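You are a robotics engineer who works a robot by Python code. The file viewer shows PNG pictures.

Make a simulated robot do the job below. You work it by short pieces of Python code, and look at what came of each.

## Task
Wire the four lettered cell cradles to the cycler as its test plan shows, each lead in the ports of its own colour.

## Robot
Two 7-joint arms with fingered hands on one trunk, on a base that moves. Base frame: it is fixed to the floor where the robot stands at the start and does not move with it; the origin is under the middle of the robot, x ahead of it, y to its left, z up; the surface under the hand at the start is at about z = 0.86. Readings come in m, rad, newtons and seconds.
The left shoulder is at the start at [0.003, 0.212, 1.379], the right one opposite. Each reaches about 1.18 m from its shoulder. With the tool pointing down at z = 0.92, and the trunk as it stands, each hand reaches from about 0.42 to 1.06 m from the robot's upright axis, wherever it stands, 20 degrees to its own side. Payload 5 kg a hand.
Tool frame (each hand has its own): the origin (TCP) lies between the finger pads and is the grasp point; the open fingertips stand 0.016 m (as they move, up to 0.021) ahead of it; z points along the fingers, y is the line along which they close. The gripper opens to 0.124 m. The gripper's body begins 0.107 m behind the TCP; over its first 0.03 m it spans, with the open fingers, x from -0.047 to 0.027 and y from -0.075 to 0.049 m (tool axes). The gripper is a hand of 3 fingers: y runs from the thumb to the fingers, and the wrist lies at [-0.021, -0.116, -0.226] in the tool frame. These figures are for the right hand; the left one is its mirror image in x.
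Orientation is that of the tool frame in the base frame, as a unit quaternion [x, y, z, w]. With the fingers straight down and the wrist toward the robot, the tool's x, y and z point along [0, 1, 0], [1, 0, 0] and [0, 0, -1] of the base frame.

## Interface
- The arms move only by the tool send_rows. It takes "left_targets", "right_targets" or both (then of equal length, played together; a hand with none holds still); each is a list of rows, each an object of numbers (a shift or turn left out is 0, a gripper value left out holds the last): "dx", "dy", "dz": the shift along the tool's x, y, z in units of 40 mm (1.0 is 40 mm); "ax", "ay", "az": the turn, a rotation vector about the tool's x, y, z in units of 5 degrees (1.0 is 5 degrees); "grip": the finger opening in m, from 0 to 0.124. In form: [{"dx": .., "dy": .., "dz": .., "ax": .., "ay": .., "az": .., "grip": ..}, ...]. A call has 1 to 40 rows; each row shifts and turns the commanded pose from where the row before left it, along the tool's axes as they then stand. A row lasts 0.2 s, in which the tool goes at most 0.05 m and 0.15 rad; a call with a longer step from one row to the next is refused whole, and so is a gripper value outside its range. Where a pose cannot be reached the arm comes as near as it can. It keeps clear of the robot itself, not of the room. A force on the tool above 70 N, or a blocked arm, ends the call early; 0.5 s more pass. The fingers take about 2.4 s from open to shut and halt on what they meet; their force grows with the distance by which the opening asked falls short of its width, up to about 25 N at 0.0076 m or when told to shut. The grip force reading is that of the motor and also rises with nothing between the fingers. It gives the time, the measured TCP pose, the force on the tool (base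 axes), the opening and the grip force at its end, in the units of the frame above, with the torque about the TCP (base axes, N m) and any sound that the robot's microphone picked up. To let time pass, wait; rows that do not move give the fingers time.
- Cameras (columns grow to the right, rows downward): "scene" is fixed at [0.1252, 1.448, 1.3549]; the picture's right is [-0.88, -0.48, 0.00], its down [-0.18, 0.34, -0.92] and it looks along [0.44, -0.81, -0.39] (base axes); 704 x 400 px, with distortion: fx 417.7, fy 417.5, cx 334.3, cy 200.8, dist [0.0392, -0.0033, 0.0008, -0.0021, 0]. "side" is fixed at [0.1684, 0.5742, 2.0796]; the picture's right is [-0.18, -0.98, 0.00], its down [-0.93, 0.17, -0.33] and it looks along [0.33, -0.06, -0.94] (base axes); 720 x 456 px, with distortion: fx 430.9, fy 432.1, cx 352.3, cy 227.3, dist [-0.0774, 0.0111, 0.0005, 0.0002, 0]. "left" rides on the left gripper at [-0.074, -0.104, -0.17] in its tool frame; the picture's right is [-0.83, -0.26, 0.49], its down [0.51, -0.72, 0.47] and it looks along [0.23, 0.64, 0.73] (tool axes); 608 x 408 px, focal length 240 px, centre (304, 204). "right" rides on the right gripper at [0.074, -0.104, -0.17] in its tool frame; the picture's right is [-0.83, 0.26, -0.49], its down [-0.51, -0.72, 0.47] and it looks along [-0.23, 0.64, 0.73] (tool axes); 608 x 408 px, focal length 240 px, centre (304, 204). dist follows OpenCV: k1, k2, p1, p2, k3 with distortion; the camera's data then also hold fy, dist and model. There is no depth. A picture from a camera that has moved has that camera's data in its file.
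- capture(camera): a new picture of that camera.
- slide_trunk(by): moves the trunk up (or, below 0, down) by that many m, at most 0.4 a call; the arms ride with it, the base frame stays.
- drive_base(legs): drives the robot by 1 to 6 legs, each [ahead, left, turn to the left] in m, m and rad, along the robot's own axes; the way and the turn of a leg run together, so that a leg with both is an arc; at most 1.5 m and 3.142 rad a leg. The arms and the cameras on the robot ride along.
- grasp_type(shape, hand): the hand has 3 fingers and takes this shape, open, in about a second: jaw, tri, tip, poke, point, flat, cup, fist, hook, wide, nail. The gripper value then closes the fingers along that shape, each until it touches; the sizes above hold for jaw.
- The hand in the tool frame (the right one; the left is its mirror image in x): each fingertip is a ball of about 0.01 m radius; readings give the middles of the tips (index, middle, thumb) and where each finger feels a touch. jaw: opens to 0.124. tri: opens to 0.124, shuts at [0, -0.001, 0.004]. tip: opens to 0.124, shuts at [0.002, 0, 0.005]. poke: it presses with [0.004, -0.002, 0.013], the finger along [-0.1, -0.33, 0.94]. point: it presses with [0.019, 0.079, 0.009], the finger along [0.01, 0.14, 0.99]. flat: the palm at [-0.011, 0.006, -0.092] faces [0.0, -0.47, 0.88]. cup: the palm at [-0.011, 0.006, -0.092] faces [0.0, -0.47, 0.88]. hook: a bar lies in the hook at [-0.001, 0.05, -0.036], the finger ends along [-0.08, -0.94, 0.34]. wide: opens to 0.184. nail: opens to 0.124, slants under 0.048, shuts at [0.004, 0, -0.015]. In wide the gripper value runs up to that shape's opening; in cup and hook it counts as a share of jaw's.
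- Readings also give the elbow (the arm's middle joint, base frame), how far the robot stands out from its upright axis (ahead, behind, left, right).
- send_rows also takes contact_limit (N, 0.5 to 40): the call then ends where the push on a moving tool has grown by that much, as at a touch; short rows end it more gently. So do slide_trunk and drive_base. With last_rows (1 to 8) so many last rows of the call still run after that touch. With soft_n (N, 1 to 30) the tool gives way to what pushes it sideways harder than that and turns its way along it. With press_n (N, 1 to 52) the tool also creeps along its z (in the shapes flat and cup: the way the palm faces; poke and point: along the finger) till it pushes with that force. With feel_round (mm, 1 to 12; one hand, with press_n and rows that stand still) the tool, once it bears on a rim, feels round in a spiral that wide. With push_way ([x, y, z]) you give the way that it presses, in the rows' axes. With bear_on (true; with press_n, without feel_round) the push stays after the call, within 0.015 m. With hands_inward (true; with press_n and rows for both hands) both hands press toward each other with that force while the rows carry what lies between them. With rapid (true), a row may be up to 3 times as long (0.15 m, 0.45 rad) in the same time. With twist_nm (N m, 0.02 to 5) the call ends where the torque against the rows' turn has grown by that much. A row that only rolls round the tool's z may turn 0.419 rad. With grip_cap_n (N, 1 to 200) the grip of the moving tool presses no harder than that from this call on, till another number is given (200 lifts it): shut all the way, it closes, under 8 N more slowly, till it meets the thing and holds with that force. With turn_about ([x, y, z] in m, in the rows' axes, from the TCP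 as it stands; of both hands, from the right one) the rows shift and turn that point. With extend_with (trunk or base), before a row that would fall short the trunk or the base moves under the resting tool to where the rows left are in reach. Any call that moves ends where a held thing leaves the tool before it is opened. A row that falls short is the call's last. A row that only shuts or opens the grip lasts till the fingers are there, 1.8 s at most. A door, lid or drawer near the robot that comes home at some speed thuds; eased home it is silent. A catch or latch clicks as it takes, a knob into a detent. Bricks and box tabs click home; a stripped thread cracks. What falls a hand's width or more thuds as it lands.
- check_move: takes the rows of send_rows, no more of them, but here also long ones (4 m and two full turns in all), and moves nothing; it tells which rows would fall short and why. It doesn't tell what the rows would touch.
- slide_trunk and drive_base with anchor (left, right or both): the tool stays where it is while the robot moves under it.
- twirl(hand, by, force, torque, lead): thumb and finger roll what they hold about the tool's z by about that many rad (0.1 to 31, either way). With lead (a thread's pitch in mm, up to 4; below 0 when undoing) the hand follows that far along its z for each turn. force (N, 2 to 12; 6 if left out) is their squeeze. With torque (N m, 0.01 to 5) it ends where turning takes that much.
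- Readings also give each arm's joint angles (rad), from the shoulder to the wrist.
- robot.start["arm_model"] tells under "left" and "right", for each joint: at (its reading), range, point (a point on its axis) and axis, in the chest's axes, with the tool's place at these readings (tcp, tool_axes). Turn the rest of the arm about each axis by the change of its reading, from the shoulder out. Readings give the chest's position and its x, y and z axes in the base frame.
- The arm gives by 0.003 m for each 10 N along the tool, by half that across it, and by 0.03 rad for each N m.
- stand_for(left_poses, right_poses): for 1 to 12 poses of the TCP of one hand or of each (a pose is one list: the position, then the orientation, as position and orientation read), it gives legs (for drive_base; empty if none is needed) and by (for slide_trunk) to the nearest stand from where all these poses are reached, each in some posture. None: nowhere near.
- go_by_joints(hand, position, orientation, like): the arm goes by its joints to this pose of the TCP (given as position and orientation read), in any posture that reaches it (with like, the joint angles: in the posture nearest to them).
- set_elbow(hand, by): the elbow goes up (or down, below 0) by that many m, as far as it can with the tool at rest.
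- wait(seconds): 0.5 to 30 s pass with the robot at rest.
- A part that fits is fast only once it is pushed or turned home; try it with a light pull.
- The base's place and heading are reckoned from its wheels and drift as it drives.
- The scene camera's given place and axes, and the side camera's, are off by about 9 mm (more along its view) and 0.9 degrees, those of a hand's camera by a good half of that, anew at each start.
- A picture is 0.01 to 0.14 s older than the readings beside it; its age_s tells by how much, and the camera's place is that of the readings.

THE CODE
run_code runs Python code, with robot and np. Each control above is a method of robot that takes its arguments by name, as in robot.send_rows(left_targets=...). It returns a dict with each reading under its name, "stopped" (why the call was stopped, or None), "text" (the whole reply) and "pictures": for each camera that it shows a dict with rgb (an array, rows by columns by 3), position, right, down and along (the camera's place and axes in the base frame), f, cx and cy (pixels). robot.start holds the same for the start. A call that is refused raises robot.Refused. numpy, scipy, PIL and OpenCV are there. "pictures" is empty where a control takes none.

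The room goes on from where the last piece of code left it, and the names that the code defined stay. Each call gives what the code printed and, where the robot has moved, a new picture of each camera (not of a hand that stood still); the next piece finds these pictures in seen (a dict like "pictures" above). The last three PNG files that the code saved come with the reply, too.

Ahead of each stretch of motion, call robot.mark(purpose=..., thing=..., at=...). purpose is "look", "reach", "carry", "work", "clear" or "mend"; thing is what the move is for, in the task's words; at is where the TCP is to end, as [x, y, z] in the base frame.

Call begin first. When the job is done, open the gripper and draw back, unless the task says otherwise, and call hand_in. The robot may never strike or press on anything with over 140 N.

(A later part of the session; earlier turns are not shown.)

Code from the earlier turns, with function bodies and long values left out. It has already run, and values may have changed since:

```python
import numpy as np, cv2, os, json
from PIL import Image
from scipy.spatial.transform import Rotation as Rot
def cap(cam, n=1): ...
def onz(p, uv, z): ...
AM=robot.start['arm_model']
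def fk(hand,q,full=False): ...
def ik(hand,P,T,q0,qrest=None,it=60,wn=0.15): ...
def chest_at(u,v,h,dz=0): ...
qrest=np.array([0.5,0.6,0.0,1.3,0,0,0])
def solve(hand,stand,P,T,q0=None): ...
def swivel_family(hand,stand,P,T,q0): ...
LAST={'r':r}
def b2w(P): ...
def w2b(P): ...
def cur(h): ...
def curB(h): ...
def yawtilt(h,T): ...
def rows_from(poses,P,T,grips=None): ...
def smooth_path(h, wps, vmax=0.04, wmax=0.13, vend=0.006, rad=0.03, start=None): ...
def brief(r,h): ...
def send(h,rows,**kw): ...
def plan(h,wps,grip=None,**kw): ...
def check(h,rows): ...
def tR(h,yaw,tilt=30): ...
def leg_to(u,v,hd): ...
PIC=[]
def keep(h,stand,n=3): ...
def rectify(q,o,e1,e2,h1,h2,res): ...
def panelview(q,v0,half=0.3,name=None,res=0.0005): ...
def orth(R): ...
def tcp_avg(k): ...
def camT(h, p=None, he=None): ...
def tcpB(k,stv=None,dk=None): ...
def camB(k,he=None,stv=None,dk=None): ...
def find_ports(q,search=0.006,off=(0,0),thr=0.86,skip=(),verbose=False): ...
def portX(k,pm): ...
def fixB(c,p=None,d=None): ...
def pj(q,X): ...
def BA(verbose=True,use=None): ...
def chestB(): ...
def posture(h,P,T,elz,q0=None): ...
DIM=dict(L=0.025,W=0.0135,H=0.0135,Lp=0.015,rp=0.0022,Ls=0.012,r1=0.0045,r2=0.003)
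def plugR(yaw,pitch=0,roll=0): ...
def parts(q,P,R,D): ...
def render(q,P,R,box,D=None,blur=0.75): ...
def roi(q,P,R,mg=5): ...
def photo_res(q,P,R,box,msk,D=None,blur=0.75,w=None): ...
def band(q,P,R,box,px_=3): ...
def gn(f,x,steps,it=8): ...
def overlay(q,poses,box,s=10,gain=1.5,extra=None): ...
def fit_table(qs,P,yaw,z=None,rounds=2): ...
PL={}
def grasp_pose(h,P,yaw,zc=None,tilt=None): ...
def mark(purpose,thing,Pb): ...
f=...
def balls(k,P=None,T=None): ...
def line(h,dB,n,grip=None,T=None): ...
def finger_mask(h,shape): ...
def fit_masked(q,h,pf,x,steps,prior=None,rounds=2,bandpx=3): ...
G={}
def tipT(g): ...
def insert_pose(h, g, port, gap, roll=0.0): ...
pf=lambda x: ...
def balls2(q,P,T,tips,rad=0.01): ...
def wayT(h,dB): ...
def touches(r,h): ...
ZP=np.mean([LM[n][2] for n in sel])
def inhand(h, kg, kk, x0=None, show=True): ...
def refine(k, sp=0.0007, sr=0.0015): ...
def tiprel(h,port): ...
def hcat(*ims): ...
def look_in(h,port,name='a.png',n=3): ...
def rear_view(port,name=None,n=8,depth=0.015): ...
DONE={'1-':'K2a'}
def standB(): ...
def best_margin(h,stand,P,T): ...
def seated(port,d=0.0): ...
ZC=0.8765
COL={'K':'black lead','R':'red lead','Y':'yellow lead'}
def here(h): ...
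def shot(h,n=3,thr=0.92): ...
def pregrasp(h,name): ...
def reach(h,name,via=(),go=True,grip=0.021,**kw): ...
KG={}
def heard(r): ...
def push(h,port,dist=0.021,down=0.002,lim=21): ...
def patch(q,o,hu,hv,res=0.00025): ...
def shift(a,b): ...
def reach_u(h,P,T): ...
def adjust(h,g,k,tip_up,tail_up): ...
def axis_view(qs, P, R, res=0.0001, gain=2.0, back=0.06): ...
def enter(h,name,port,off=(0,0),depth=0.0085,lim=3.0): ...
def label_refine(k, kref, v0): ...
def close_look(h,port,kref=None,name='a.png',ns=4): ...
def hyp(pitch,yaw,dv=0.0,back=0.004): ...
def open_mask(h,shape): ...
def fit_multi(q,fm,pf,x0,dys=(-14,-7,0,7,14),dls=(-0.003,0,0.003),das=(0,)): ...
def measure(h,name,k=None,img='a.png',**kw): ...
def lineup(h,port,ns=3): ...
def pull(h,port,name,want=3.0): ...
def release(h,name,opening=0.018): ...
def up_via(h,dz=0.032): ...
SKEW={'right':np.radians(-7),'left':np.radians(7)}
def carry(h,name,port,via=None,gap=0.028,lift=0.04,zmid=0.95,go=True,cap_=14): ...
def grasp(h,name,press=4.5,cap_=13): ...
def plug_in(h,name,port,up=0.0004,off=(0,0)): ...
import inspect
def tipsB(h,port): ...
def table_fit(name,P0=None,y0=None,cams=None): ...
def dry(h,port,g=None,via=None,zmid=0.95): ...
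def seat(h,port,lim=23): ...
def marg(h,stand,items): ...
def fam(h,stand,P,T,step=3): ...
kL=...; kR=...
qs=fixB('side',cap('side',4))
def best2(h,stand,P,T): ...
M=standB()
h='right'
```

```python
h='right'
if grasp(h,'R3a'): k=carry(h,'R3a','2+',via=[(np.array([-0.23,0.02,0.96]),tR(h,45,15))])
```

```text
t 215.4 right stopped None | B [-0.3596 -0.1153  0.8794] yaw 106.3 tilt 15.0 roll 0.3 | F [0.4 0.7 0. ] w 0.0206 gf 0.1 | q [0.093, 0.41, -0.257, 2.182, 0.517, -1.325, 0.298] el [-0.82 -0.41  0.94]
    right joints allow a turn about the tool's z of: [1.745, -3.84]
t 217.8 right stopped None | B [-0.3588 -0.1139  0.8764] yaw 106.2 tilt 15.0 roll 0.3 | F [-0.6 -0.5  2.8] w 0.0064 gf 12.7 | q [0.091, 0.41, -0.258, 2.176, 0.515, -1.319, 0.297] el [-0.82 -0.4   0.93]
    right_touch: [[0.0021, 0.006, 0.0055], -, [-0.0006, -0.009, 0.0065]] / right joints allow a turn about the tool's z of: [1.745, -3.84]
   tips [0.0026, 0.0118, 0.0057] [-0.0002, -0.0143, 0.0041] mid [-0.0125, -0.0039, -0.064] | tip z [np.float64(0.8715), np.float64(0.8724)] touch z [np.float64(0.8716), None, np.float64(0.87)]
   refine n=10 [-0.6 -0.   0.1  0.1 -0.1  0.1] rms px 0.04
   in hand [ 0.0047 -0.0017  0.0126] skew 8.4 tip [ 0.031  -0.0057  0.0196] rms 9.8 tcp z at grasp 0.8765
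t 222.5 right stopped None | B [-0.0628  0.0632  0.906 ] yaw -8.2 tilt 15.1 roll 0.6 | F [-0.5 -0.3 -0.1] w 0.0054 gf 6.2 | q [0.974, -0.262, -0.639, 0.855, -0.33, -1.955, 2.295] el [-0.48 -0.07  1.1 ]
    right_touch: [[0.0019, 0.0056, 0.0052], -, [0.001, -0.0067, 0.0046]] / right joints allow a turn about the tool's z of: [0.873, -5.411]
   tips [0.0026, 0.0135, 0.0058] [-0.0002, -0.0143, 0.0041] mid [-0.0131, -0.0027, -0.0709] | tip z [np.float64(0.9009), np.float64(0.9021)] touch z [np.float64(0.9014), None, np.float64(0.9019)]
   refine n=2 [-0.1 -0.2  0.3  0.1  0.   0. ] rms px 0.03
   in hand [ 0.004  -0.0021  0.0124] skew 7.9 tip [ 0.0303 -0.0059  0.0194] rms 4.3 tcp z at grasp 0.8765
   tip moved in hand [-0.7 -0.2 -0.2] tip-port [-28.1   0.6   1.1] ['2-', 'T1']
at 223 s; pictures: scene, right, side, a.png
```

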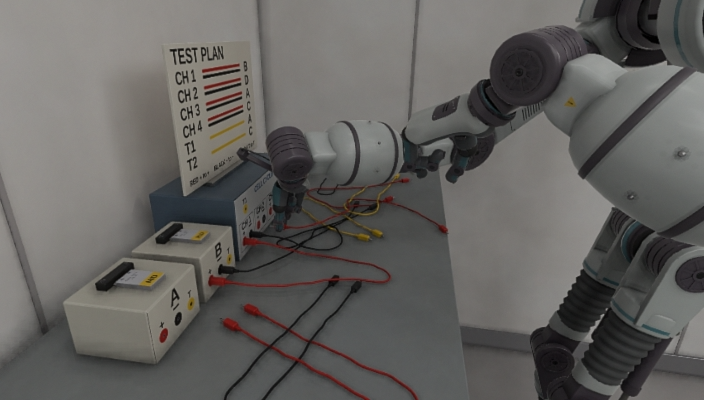

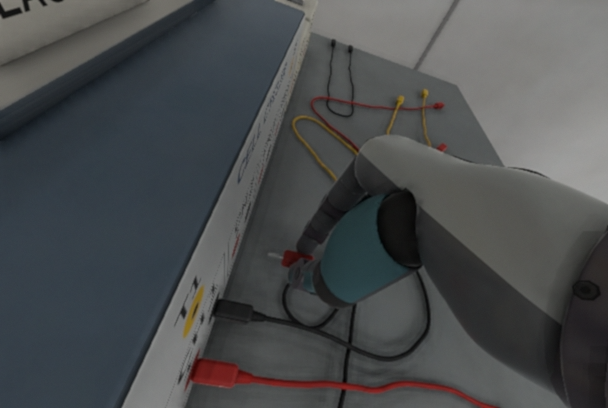

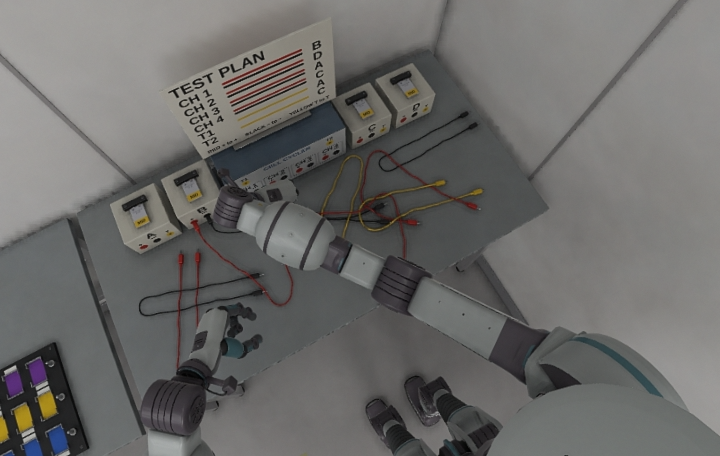

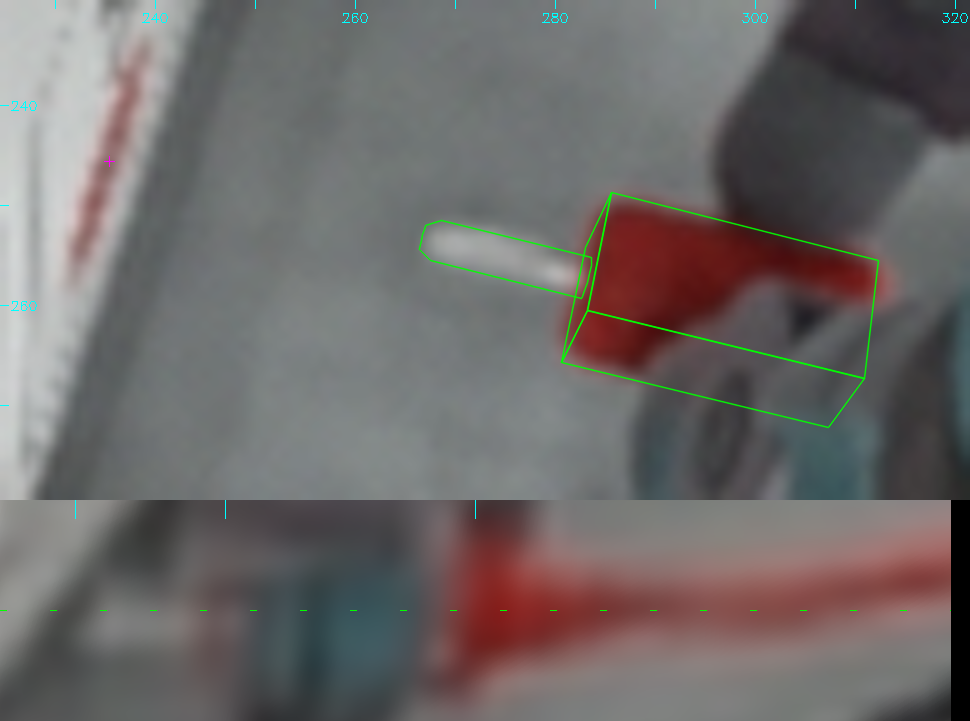

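```python
h='right'
ok=plug_in(h,'R3a','2+',up=-0.0006)
```

```text
t 223.9 right stopped None | B [-0.0385  0.063   0.904 ] yaw -8.2 tilt 14.8 roll 0.5 | F [ 0.4  0.4 -0.2] w 0.0053 gf 6.2 | q [1.065, -0.264, -0.714, 0.703, -0.204, -1.888, 2.346] el [-0.46 -0.07  1.14]
    right_touch: [[0.002, 0.0062, 0.0046], -, [0.0012, -0.0062, 0.0051]] / right joints allow a turn about the tool's z of: [0.349, -4.363]
   tip [-3.8 -0.3 -1.2]
t 225.8 right stopped stopped in row 7 (right hand): the force on the tool changed by as much as was asked; the commanded pose now lies on the row's line, as far along as the tool got | B [-0.0292  0.0616  0.9049] yaw -8.1 tilt 14.8 roll 0.6 | F [-2.1 -0.2  0.1] w 0.0074 gf 10.5 | q [1.127, -0.239, -0.857, 0.654, -0.023, -1.868, 2.403] el [-0.44 -0.08  1.15]
    right_touch: [[0.002, 0.0056, 0.0051], -, [0.0011, -0.0064, 0.0035]] / right joints allow a turn about the tool's z of: [0.349, -4.189] / stopped in row 7 (right hand): the force on the tool changed by as much as was asked; the commanded pose now lies on the row's line, as far along as the tool got
   tip [ 5.5 -1.6 -0.3]
t 227.1 right stopped None | B [-0.0251  0.0637  0.9036] yaw -8.2 tilt 14.9 roll 0.3 | F [-5.  -0.5  1.2] w 0.0062 gf 13.6 | q [1.164, -0.237, -0.934, 0.604, 0.068, -1.841, 2.431] el [-0.44 -0.08  1.17]
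    right_touch: [[0.0017, 0.0061, 0.0058], -, [0.0012, -0.007, 0.0039]] / right joints allow a turn about the tool's z of: [0.175, -2.793]
   tip [ 9.6  0.4 -1.5]
t 229.0 right stopped None | B [-0.015   0.0637  0.9048] yaw -8.5 tilt 14.6 roll 0.4 | F [-17.3   0.4   2.6] w 0.0071 gf 22.2 | q [1.257, -0.264, -1.124, 0.459, 0.298, -1.761, 2.471] el [-0.43 -0.06  1.2 ]
    right_touch: [[0.0031, 0.0089, 0.0051], -, [-0.0031, -0.0041, 0.0035]] / right joints allow a turn about the tool's z of: [0.0, -2.618] / heard: snap
   tip [19.7  0.3 -0.5] fingers [[-11.8, -15.2, 7.6], [-17.2, 12.4, 8.1]]
t 230.5 right stopped None | B [-0.0162  0.0621  0.9049] yaw -8.3 tilt 15.0 roll 0.5 | F [6.7 1.1 3.4] w 0.0063 gf 21.8 | q [1.269, -0.216, -1.258, 0.539, 0.442, -1.778, 2.527] el [-0.42 -0.08  1.21]
    right_touch: [[0.0031, 0.0059, 0.0046], -, [-0.003, -0.0068, 0.0032]] / right joints allow a turn about the tool's z of: [0.175, -2.618]
   pull 6.7 N tip [18.6 -1.2 -0.1]
SEATED
at 231 s; pictures: scene, right, side
```

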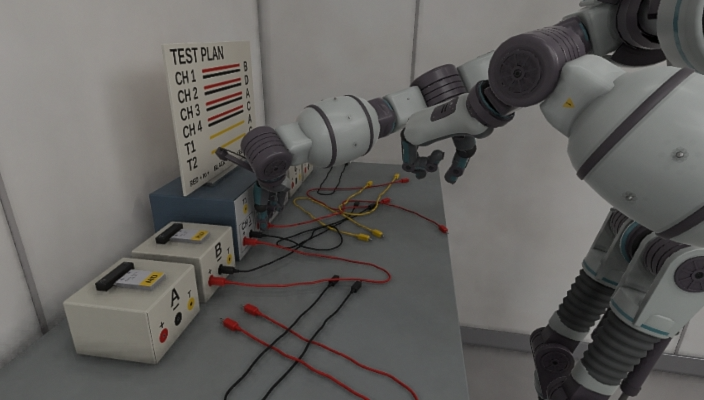

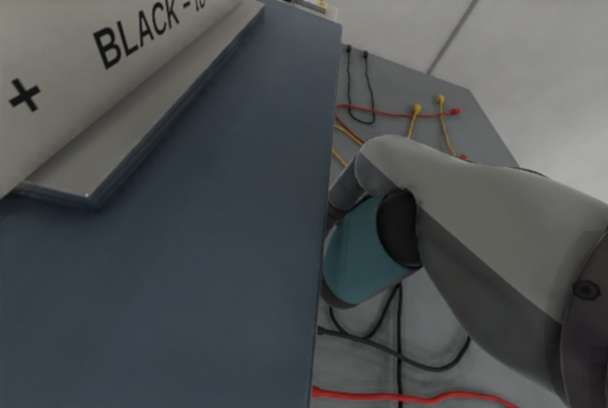

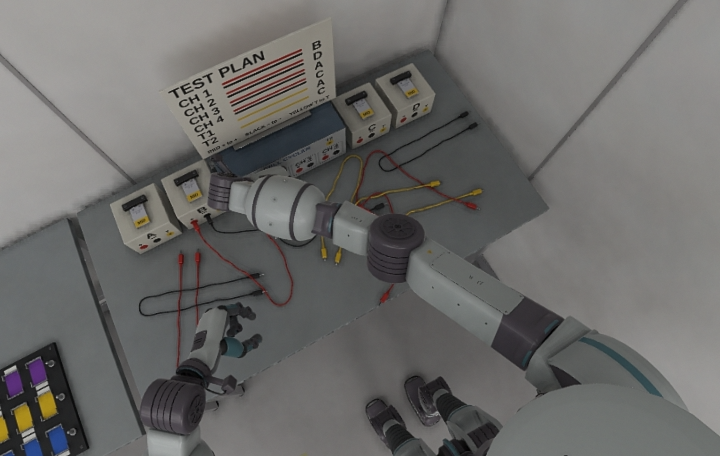

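```python
qs=fixB('side',cap('side',6)); qc=fixB('scene',cap('scene',6))
P0=onz(qs,(385,296),ZP)[0]; print(P0, onz(qc,(443,229),ZP)[0])
table_fit('R3b',P0=P0,y0=np.radians(125),cams=[qs])
c=pj(qs,PL['R3b'][0])[0]
a=overlay(qs,[(PL['R3b'][0],plugR(PL['R3b'][1]))],(c[0]-25,c[1]-22,c[0]+25,c[1]+22),10,gain=1.7)
b=overlay(qc,[(PL['R3b'][0],plugR(PL['R3b'][1]))],(290,160,460,248),6,gain=1.7)
Image.fromarray(hcat(a,b)).save('a.png')
```

```text
[-0.45706947 -0.06581106  0.86552027] [-0.45946705 -0.0582559   0.86552027]
R3b [-0.4576 -0.0616  0.8655] 114.7 rms 5.5
at 231 s; pictures: a.png
```

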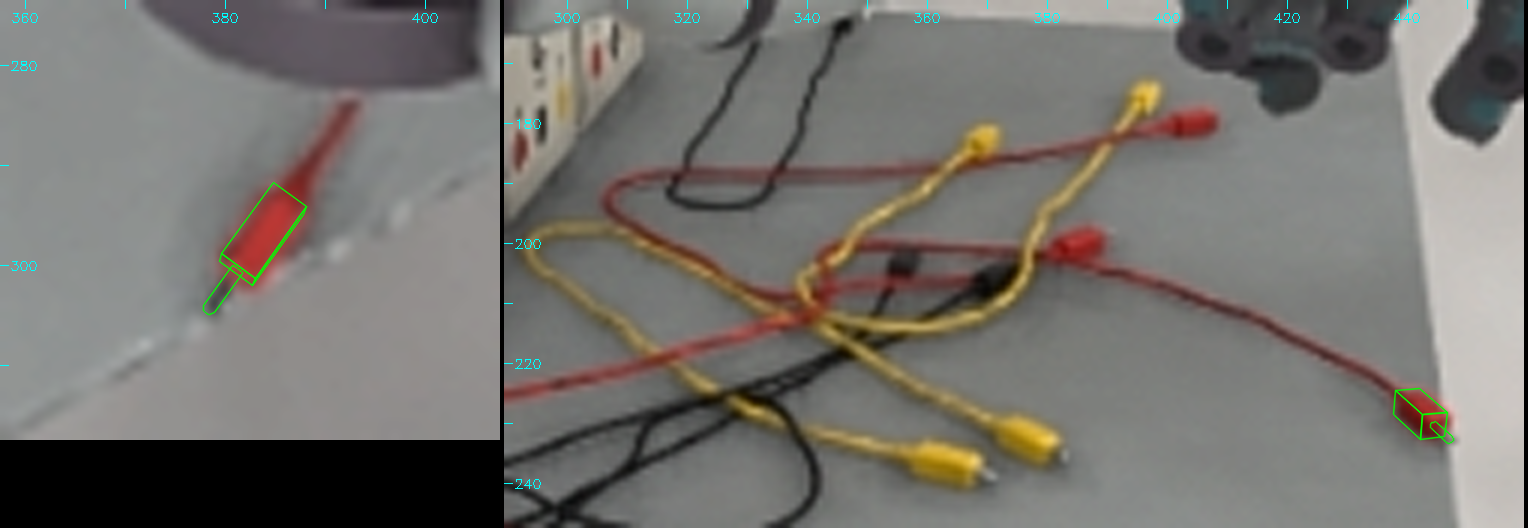

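```python
h='right'
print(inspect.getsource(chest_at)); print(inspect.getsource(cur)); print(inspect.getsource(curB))
def jpath(h,q0,q1,n=10):
    c,Rc=chest_at(*standB())
    for s in np.linspace(0,1,n+1):
        p,t,pts,axs=fk(h,q0+(q1-q0)*s,True); T=Rc@t
        print('   ',(Rc@p+c).round(3),np.degrees(yawtilt(h,T)).round(0),'el',(Rc@pts[3]+c).round(2),'cam',(Rc@p+c+T@camT(h)['position']).round(2))
Pp_,Tg,Pg=pregrasp(h,'R3b')
fam(h,standB(),Pp_+[0,0,0.03],Tg)
f=posture(h,Pp_+[0,0,0.03],Tg,0.94); print(f)
Pu,Tu=curB(h); Pu=Pu+[-0.04,0,0.045]
f0=posture(h,Pu,Tu,1.2,q0=np.array(LAST['r']['right_joint angles'])); print(f0)
jpath(h,f0[0],f[0])
c=robot.check_move(right_targets=plan(h,[(Pu,Tu)])); print(c)
```

```text
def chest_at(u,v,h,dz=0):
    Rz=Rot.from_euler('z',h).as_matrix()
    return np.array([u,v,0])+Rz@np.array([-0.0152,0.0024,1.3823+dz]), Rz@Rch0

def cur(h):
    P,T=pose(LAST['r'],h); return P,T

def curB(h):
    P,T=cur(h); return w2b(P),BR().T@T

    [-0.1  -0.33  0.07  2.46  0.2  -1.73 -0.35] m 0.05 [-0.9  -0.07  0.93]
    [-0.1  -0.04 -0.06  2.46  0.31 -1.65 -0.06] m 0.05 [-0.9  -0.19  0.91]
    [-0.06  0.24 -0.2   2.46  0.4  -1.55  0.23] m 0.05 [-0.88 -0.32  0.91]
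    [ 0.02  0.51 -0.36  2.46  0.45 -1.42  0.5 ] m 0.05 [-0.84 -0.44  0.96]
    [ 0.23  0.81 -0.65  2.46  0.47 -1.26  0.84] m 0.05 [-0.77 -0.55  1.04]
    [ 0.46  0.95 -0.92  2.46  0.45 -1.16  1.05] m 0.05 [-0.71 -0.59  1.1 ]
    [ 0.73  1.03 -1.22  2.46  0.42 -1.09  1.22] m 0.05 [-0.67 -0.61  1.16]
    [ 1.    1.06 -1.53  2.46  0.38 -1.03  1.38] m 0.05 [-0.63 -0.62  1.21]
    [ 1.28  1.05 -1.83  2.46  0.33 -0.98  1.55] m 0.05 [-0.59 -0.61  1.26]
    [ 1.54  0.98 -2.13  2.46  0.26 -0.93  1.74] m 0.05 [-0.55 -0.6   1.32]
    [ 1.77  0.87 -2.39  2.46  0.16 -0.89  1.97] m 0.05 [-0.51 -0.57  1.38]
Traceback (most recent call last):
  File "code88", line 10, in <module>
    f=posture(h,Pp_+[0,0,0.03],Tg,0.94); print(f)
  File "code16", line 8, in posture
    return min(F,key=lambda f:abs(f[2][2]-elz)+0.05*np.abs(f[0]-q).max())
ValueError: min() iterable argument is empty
at 231 s; pictures: none, as the robot has not moved
```

```python
h='right'
def posture(h,P,T,elz,q0=None,mmin=0.03):
    stand=standB(); q,e,mg,el,wr=solve(h,stand,np.array(P),T,q0)
    F=[f for f in swivel_family(h,stand,np.array(P),T,q) if f[1]>mmin and f[0][5]<0]+[(q,mg,el)]
    return min(F,key=lambda f:abs(f[2][2]-elz)+0.05*np.abs(f[0]-q).max())
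f=posture(h,Pp_+[0,0,0.015],Tg,0.93); print(f)
Pu,Tu=curB(h); Pu=Pu+[-0.04,0,0.05]
f0=posture(h,Pu,Tu,1.2,q0=np.array(LAST['r']['right_joint angles'])); print(f0)
jpath(h,f0[0],f[0])
c=robot.check_move(right_targets=plan(h,[(Pu,Tu)])); print(c)
```

```text
(array([-0.0352767 ,  0.4120886 , -0.30156658,  2.43860391,  0.42375257,
       -1.42948178,  0.38767423]), np.float64(0.07466608777582673), array([-0.87039738, -0.39938959,  0.93732469]))
(array([ 0.97625108, -0.26789287, -0.58301875,  0.94484941, -0.3995721 ,
       -1.98713   ,  2.21592854]), np.float64(0.020000000000000018), array([-0.47357902, -0.07003263,  1.10460158]))
    [-0.047  0.067  0.955] [-7. 17.  2.] el [-0.47 -0.07  1.1 ] cam [-0.01  0.16  1.14]
    [-0.066  0.056  0.914] [ 3. 11.  7.] el [-0.5  -0.1   1.06] cam [-0.03  0.14  1.11]
    [-0.091  0.041  0.883] [12.  9. 13.] el [-0.53 -0.14  1.03] cam [-0.06  0.11  1.08]
    [-0.122  0.024  0.86 ] [23.  9. 17.] el [-0.56 -0.17  0.99] cam [-0.09  0.08  1.06]
    [-0.157  0.006  0.847] [34. 11. 20.] el [-0.6  -0.2   0.96] cam [-0.14  0.06  1.05]
    [-0.198 -0.014  0.842] [47. 14. 21.] el [-0.64 -0.24  0.94] cam [-0.2   0.03  1.05]
    [-0.242 -0.033  0.845] [59. 16. 20.] el [-0.69 -0.27  0.93] cam [-0.26  0.01  1.05]
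    [-0.29  -0.049  0.855] [71. 18. 16.] el [-0.73 -0.3   0.92] cam [-0.33 -0.02  1.06]
    [-0.342 -0.063  0.873] [83. 19. 12.] el [-0.78 -0.34  0.92] cam [-0.4  -0.04  1.08]
    [-0.395 -0.072  0.897] [95. 18.  6.] el [-0.83 -0.37  0.92] cam [-0.48 -0.06  1.09]
    [-0.452 -0.077  0.927] [108.  15.   0.] el [-0.87 -0.4   0.94] cam [-0.56 -0.08  1.11]
{'stopped': None, 'text': 'every row is in reach\nright fingertips at the last pose, as now bent (base frame): [[0.707, 0.697, 0.948], [0.669, 0.705, 1.018], [0.694, 0.721, 0.948]]', 'every row is in reach': '', 'right fingertips at the last pose, as now bent (base frame)': [[0.707, 0.697, 0.948], [0.669, 0.705, 1.018], [0.694, 0.721, 0.948]], 'pictures': {}}
at 231 s; pictures: scene, side
```

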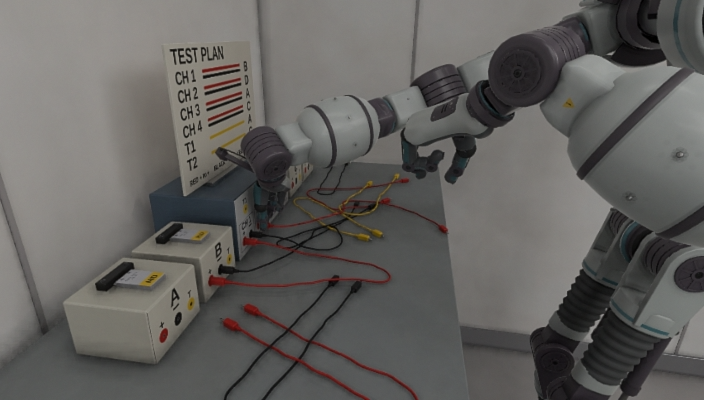

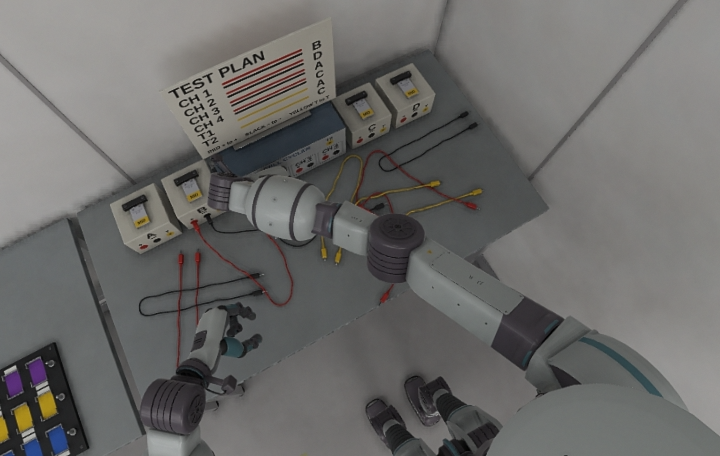

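```python
h='right'
release(h,'R3a',0.016)
Pw=np.array([-0.31,-0.04,0.955])
rows=plan(h,up_via(h)+[(Pw,tR(h,62,15))],grip=0.021,rad=0.02)
c=robot.check_move(right_targets=rows); print(len(rows),c['text'])
if c['text'].startswith('every row'):
    mark('reach',COL['R'],Pg); r=send(h,rows); print(r['stands out'])
    k=shot(h,3)
    qs=fixB('side',cap('side',5)); Image.fromarray(qs['rgb'][110:320,290:530]).resize((960,840),Image.LANCZOS).save('a.png')
```

```text
t 233.4 right stopped None | B [-0.0159  0.062   0.9054] yaw -8.2 tilt 15.0 roll 0.3 | F [ 0.4 -0.8 -0.4] w 0.0167 gf 0.0 | q [1.274, -0.222, -1.258, 0.525, 0.442, -1.773, 2.52] el [-0.42 -0.08  1.21]
    right joints allow a turn about the tool's z of: [0.175, -2.618]
14 every row is in reach
right fingertips at the last pose, as now bent (base frame): [[0.511, 0.53, 0.949], [0.484, 0.502, 1.007], [0.474, 0.532, 0.95]]
t 237.3 right stopped None | B [-0.3122 -0.0383  0.953 ] yaw 61.8 tilt 15.1 roll 0.2 | F [-0.3 -0.3 -0.6] w 0.0191 gf 0.0 | q [1.307, 0.679, -1.696, 2.211, 0.438, -1.593, 2.192] el [-0.48 -0.49  1.23]
    right joints allow a turn about the tool's z of: [1.047, -6.283]
[0.586, 0.26, 0.705, 0.564]
   refine n=14 [-0.4  0.6 -0.2  0.2 -0.5 -0.4] rms px 0.04
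at 237 s; pictures: scene, right, left, side, a.png
```

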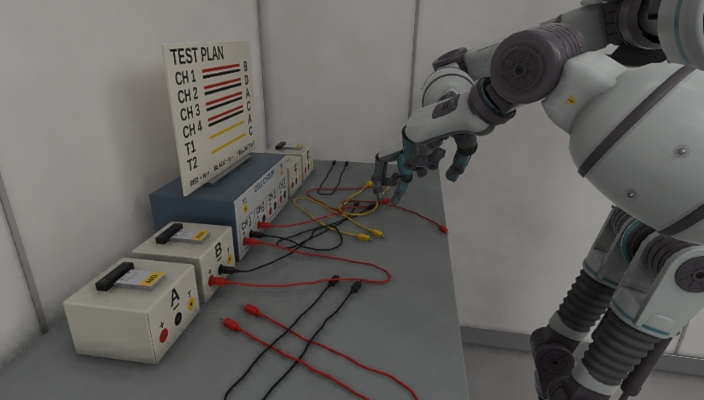

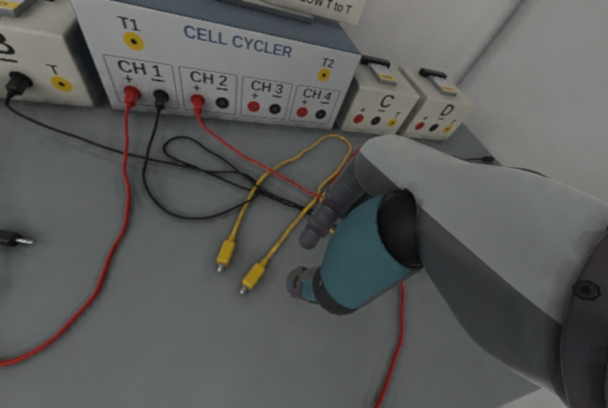

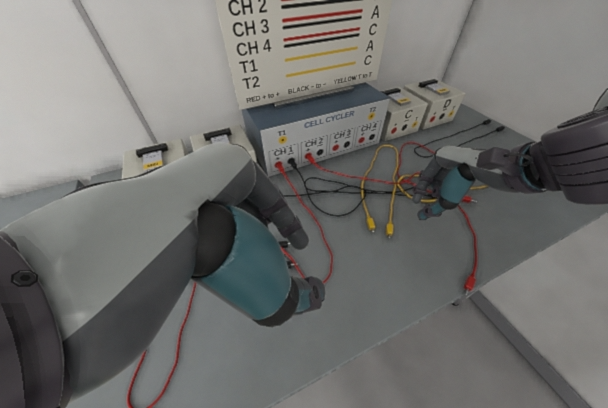

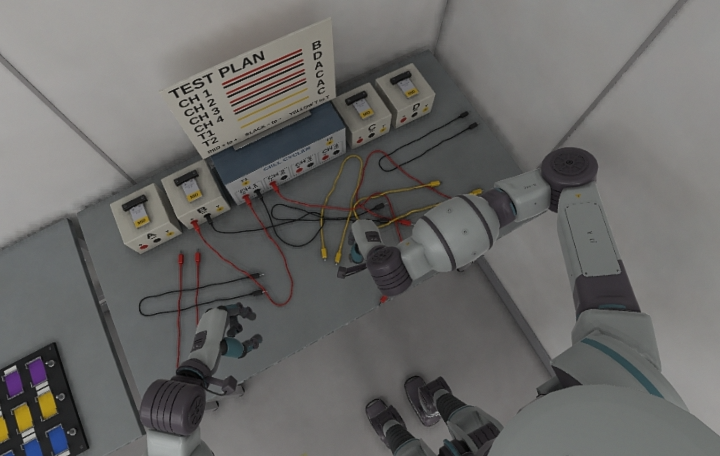

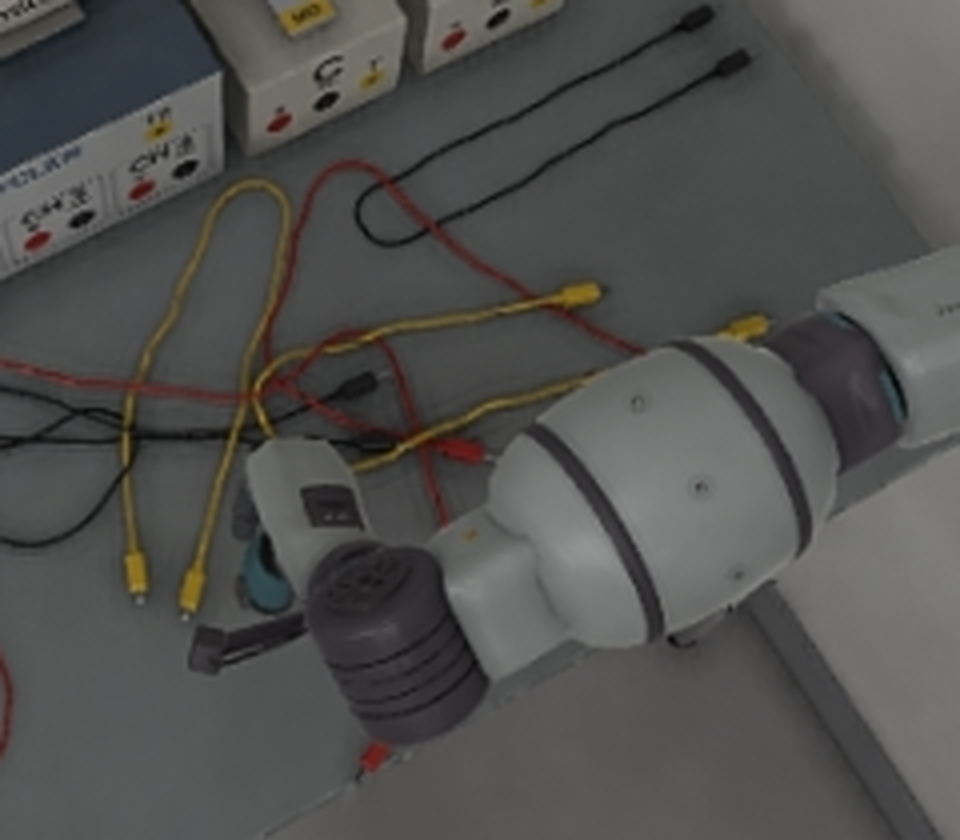

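```python
h='right'
mark('reach',COL['R'],Pg)
r=robot.set_elbow(hand='right',by=-0.29); LAST['r']=r; brief(r,h); print(r['stands out'])
table_fit('R3b',cams=[camB(shot('left',3))])
if w2b(r['right_elbow'])[2]<0.98:
    k=reach(h,'R3b',rad=0.02); print(LAST['r']['stands out'])
    qs=fixB('side',cap('side',5)); Image.fromarray(qs['rgb'][110:320,290:530]).resize((960,840),Image.LANCZOS).save('b.png')
```

```text
t 240.4 right stopped None | B [-0.3101 -0.0401  0.9537] yaw 61.9 tilt 14.9 roll -0.0 | F [ 0.2 -0.1  0.9] w 0.0191 gf 0.1 | q [0.365, 0.295, -0.641, 2.211, -0.124, -1.759, 1.223] el [-0.7  -0.34  0.93]
[0.587, 0.26, 0.704, 0.416]
   refine n=13 [ 0.4  0.7 -0.1 -0.2  0.4 -0.2] rms px 0.04
R3b [-0.4575 -0.0604  0.8655] 115.5 rms 7.9
t 242.9 right stopped None | B [-0.4541 -0.0761  0.9124] yaw 108.7 tilt 15.1 roll 0.4 | F [ 0.8 -0.1 -0.2] w 0.0191 gf 0.1 | q [0.161, 0.744, -0.607, 2.403, 0.45, -1.232, 0.737] el [-0.79 -0.53  1.02]
    right joints allow a turn about the tool's z of: [1.047, -4.189]
   refine n=11 [-0.3 -0.7  0.6  0.2  0.   0.3] rms px 0.04
    R3b [-0.4594 -0.0599  0.8655] yaw 116.3 rms 7.5 moved [-1.9  0.5  0. ] 0.8
[0.506, 0.26, 0.704, 0.613]
at 243 s; pictures: scene, right, side, a.png, b.png
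```

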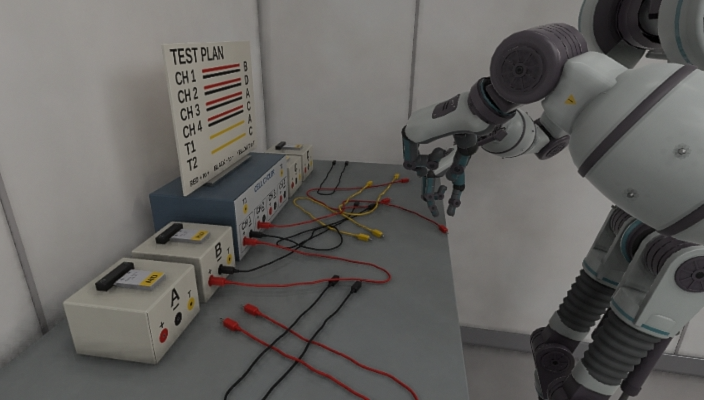

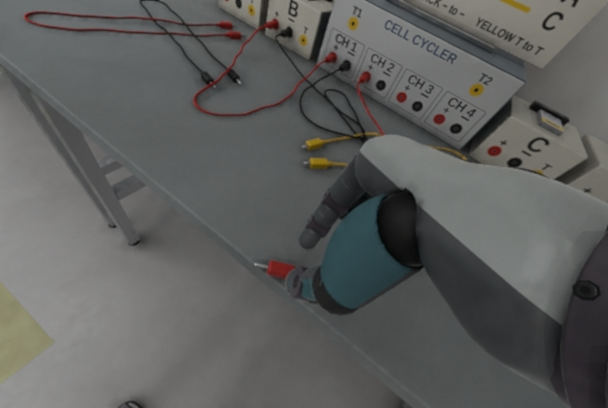

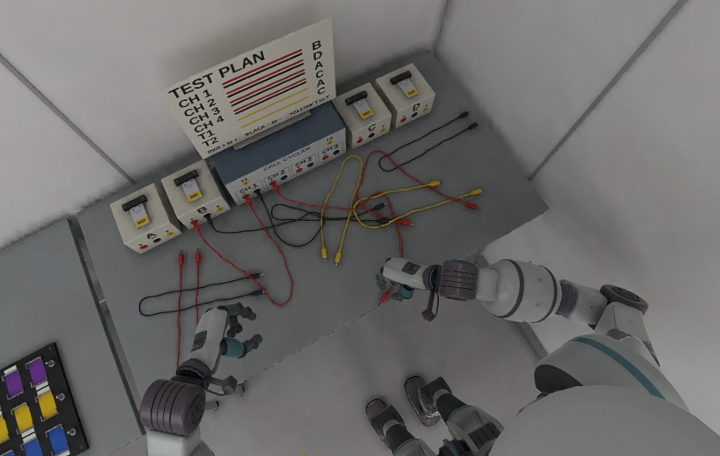

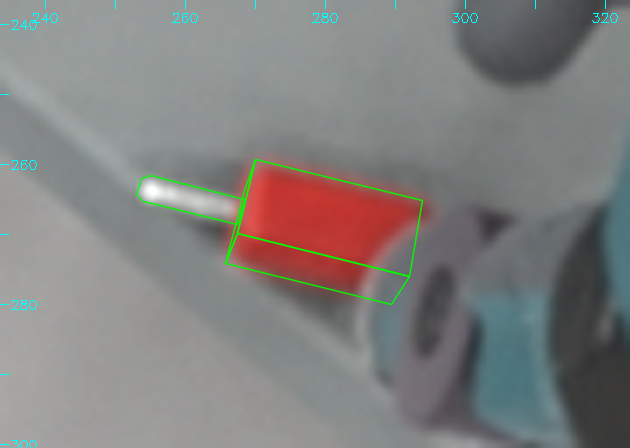

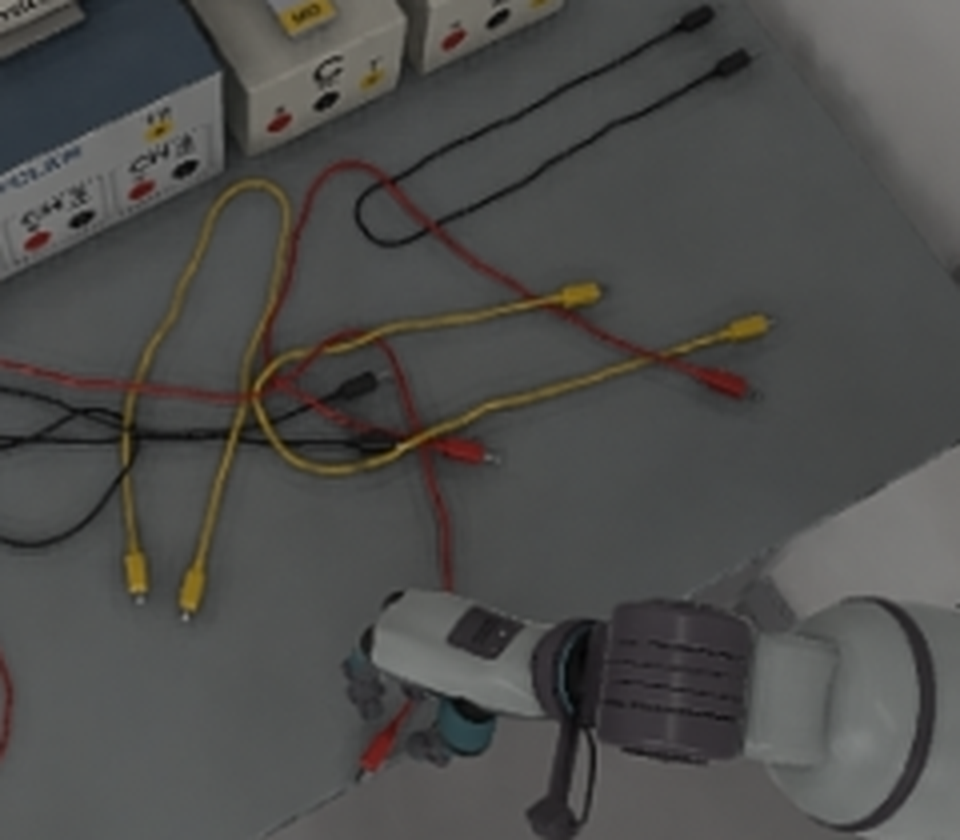

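```python
h='right'
def simpath(h,wps,q0,start,k_rest=0.0,every=2,show=True,**kw):
    c,Rc=chest_at(*standB()); ps,_,_=smooth_path(h,wps,start=start,**kw); q=np.array(q0,float); rg=np.array(AM[h]['range']); out=[]
    for P,T in ps:
        Pc=Rc.T@(P-c); Tc=Rc.T@T
        for it in range(6):
            p,t,pts,axs=fk(h,q,True); e=np.r_[Pc-p,0.3*Rot.from_matrix(Tc@t.T).as_rotvec()]
            J=np.vstack([np.cross(axs,p-pts).T,0.3*axs.T]); Ji=J.T@np.linalg.inv(J@J.T+1e-5*np.eye(6)); dq=Ji@e*(0.5 if it<3 else 1)
            if it==0: dq+=(np.eye(7)-Ji@J)@(qrest-q)*k_rest
            q=q+dq
        out.append((q.copy(),Rc@fk(h,q,True)[2][3]+c,np.minimum(q-rg[:,0],rg[:,1]-q).min()))
    if show:
        for o in out[::-1][::every][::-1]: print('   ',o[0].round(2),o[1].round(2),'%.2f'%o[2])
    return out
print(qrest)
for kr in(0,0.02,0.05):
    o=simpath(h,[(Pp_+[0,0,0.02],Tg),(Pp_,Tg)],[0.365,0.295,-0.641,2.211,-0.124,-1.759,1.223],(np.array([-0.3101,-0.0401,0.9537]),tR(h,61.9,15)),kr,show=False,rad=0.02); print(kr,o[-1])
    o=simpath(h,[(np.array([-0.31,-0.04,0.955]),tR(h,62,15))],[1.274,-0.222,-1.258,0.525,0.442,-1.773,2.52],(np.array([-0.016,0.062,0.905]),tR(h,-8,15)),kr,show=False,rad=0.02); print(kr,o[-1])
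Pi,Ti=insert_pose(h,G[h],'D+',0.028)
viaD=[(np.array([-0.40,-0.16,0.97]),tR(h,62,15)),(np.array([-0.25,-0.33,0.985]),tR(h,10,15))]
o=simpath(h,viaD+[(Pi+[-0.01,0,0.025],Ti),(Pi,Ti)],LAST['r']['right_joint angles'],curB(h),0,rad=0.022,wmax=0.125,vmax=0.035)
```

```text
[0.5 0.6 0.  1.3 0.  0.  0. ]
0 (array([ 0.14503728,  0.75664526, -0.60444791,  2.41526305,  0.42882539,
       -1.22158076,  0.75991683]), array([-0.79703468, -0.53081609,  1.01910318]), np.float64(0.09800695080634236))
0 (array([ 1.15180033,  0.69637388, -1.53110833,  2.22718075,  0.37205642,
       -1.64753319,  2.07226804]), array([-0.50075558, -0.49523011,  1.18188487]), np.float64(0.2860892500245287))
0.02 (array([ 0.09558317,  0.69920478, -0.53850686,  2.41526492,  0.43117794,
       -1.25202   ,  0.68971775]), array([-0.81408941, -0.51112764,  1.00144116]), np.float64(0.09800508024393606))
0.02 (array([ 0.88790816,  0.65792228, -1.24293703,  2.22717104,  0.25639725,
       -1.71703521,  1.85797505]), array([-0.55037382, -0.48175103,  1.10149611]), np.float64(0.2860989584506646))
0.05 (array([ 0.04425399,  0.62548577, -0.46623643,  2.41526707,  0.43098419,
       -1.28960663,  0.60426075]), array([-0.83383239, -0.4844246 ,  0.98145877]), np.float64(0.09800293320176579))
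0.05 (array([ 0.58780948,  0.52215134, -0.90844252,  2.22716611,  0.07920061,
       -1.76817521,  1.55407652]), array([-0.62301987, -0.43051525,  1.00778837]), np.float64(0.2389547879302545))
    [ 0.14  0.75 -0.59  2.42  0.42 -1.24  0.77] [-0.8  -0.53  1.02] 0.09
    [ 0.1   0.71 -0.53  2.46  0.31 -1.35  0.92] [-0.81 -0.52  1.01] 0.05
    [ 0.09  0.65 -0.48  2.49  0.18 -1.5   1.07] [-0.82 -0.49  0.99] 0.03
    [ 0.11  0.58 -0.44  2.5   0.06 -1.67  1.2 ] [-0.81 -0.47  0.97] 0.01
    [ 0.15  0.52 -0.39  2.45 -0.02 -1.79  1.3 ] [-0.79 -0.44  0.96] 0.07
    [ 0.22  0.48 -0.33  2.35 -0.09 -1.89  1.38] [-0.76 -0.43  0.96] 0.12
    [ 0.3   0.43 -0.28  2.23 -0.17 -1.97  1.47] [-0.72 -0.41  0.95] 0.03
    [ 0.39  0.39 -0.24  2.08 -0.24 -2.03  1.55] [-0.68 -0.39  0.96] -0.03
    [ 0.49  0.36 -0.24  1.87 -0.28 -1.98  1.61] [-0.64 -0.37  0.97] 0.02
    [ 0.6   0.31 -0.23  1.63 -0.31 -1.92  1.68] [-0.59 -0.36  0.99] 0.09
    [ 0.69  0.28 -0.23  1.43 -0.33 -1.85  1.75] [-0.56 -0.34  1.01] 0.16
    [ 0.71  0.27 -0.23  1.36 -0.34 -1.8   1.77] [-0.55 -0.34  1.01] 0.21
at 243 s; pictures: none, as the robot has not moved
```

```python
h='right'
viaD=[(np.array([-0.37,-0.15,0.955]),tR(h,72,15)),(np.array([-0.22,-0.33,0.975]),tR(h,18,15))]
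o=simpath(h,viaD+[(Pi+[-0.01,0,0.025],Ti),(Pi,Ti)],LAST['r']['right_joint angles'],curB(h),0,show=False,rad=0.022,wmax=0.125,vmax=0.035); print(min(x[2] for x in o),min(x[1][1] for x in o))
dry(h,'D+',via=viaD)
if grasp(h,'R3b'): k=carry(h,'R3b','D+',via=viaD)
```

```text
0.08534743216446605 -0.5289507290589792
25 every row is in reach
right fingertips at the last pose, as now bent (base frame): [[0.904, 0.269, 0.898], [0.87, 0.287, 0.954], [0.894, 0.309, 0.899]]
t 244.1 right stopped None | B [-0.455  -0.0639  0.8789] yaw 109.3 tilt 15.0 roll -0.0 | F [0.1 0.2 0.1] w 0.0191 gf 0.0 | q [0.133, 0.716, -0.641, 2.347, 0.396, -1.171, 0.714] el [-0.81 -0.52  1.  ]
    right joints allow a turn about the tool's z of: [1.222, -4.189]
t 246.0 right stopped None | B [-0.4549 -0.0656  0.8763] yaw 109.3 tilt 15.1 roll -0.3 | F [-2.2 -0.8  3.9] w 0.0034 gf 13.3 | q [0.127, 0.716, -0.641, 2.346, 0.389, -1.161, 0.712] el [-0.81 -0.52  1.01]
    right_touch: [[-0.0007, 0.0092, 0.0085], -, [-0.001, -0.0089, 0.0074]] / right joints allow a turn about the tool's z of: [1.222, -4.189]
   tips [0.0031, 0.0132, 0.0055] [0.0, -0.0143, 0.0035] mid [-0.0134, -0.0049, -0.0581] | tip z [np.float64(0.8719), np.float64(0.8728)] touch z [np.float64(0.8679), None, np.float64(0.8688)]
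   refine n=10 [-1.8 -1.  -0.2  0.4 -0.1  0.5] rms px 0.05
   in hand [ 0.0047 -0.001   0.0126] skew 10.3 tip [ 0.0308 -0.0059  0.0196] rms 10.2 tcp z at grasp 0.8765
t 251.8 right stopped None | B [-0.0651 -0.3977  0.8992] yaw -10.5 tilt 14.8 roll -0.4 | F [0.  0.9 0.5] w 0.0037 gf 6.1 | q [0.724, 0.255, -0.246, 1.307, -0.358, -1.812, 1.819] el [-0.55 -0.33  1.02]
    right_touch: [[0.002, 0.007, 0.006], -, [-0.0001, -0.0064, 0.0057]] / right joints allow a turn about the tool's z of: [1.745, -5.061]
   tips [0.0037, 0.0141, 0.0064] [0.0013, -0.0145, 0.0042] mid [-0.0123, -0.0025, -0.0717] | tip z [np.float64(0.894), np.float64(0.8954)] touch z [np.float64(0.8939), None, np.float64(0.8936)]
   in hand [ 0.005  -0.0039  0.0127] skew 6.9 tip [ 0.0314 -0.0072  0.0197] rms 6.6 tcp z at grasp 0.8765
   tip moved in hand [ 0.5 -1.2  0.1] tip-port [-29.    0.3  -4.5] []
at 252 s; pictures: scene, right, side, a.png
```

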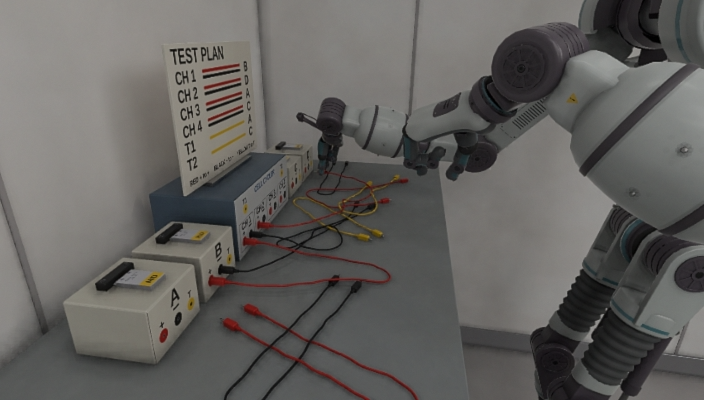

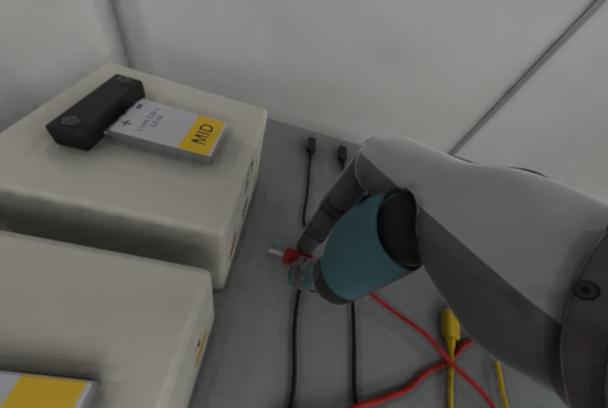

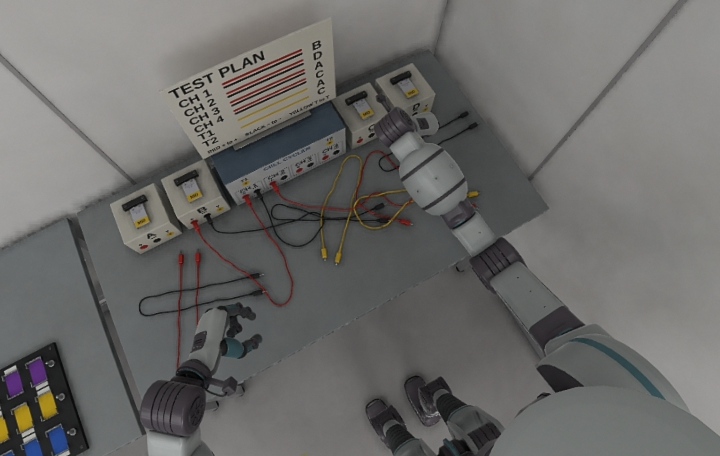

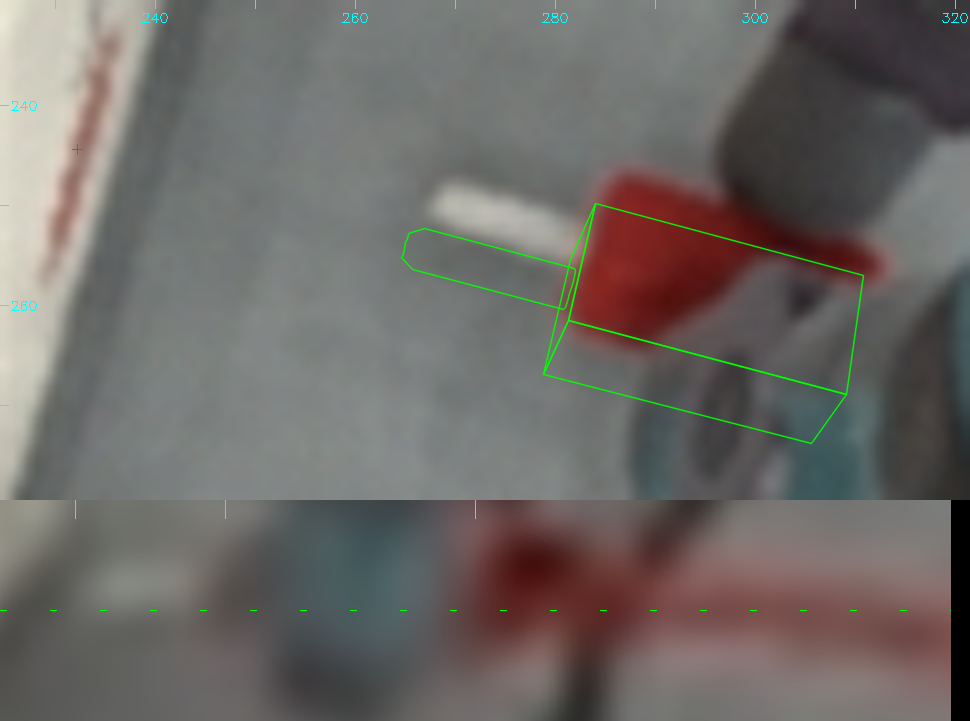

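```python
h='right'
kD=PIC[-1]; ks=[k for k in PIC if k['h']=='right']
print([(i,tcpB(k)[0].round(3)) for i,k in enumerate(ks)][-7:])
k2=[k for k in ks if abs(tcpB(k)[0][1]-0.063)<0.005 and abs(tcpB(k)[0][0]+0.063)<0.005][-1]
kn=keep(h,2,5); kn['obs']={}
bx=(260,236,322,276)
ims=[overlay(camB(k),[],bx,12,gain=g) for k,g in((k2,2.2),(kn,2.2),(KG[h],1.6),(kD,2.2))]
Image.fromarray(np.vstack([hcat(ims[0],ims[1]),hcat(ims[2],ims[3])])).save('a.png')
print(DIM)
```

```text
[(52, array([-0.354, -0.127,  0.911])), (53, array([-0.358, -0.115,  0.876])), (54, array([-0.063,  0.064,  0.906])), (55, array([-0.312, -0.039,  0.952])), (56, array([-0.454, -0.076,  0.912])), (57, array([-0.454, -0.065,  0.877])), (58, array([-0.065, -0.398,  0.9  ]))]
{'L': 0.025, 'W': 0.0115, 'H': 0.0115, 'Lp': 0.015, 'rp': 0.0018, 'Ls': 0.011, 'r1': 0.004, 'r2': 0.0032}
at 252 s; pictures: a.png
```

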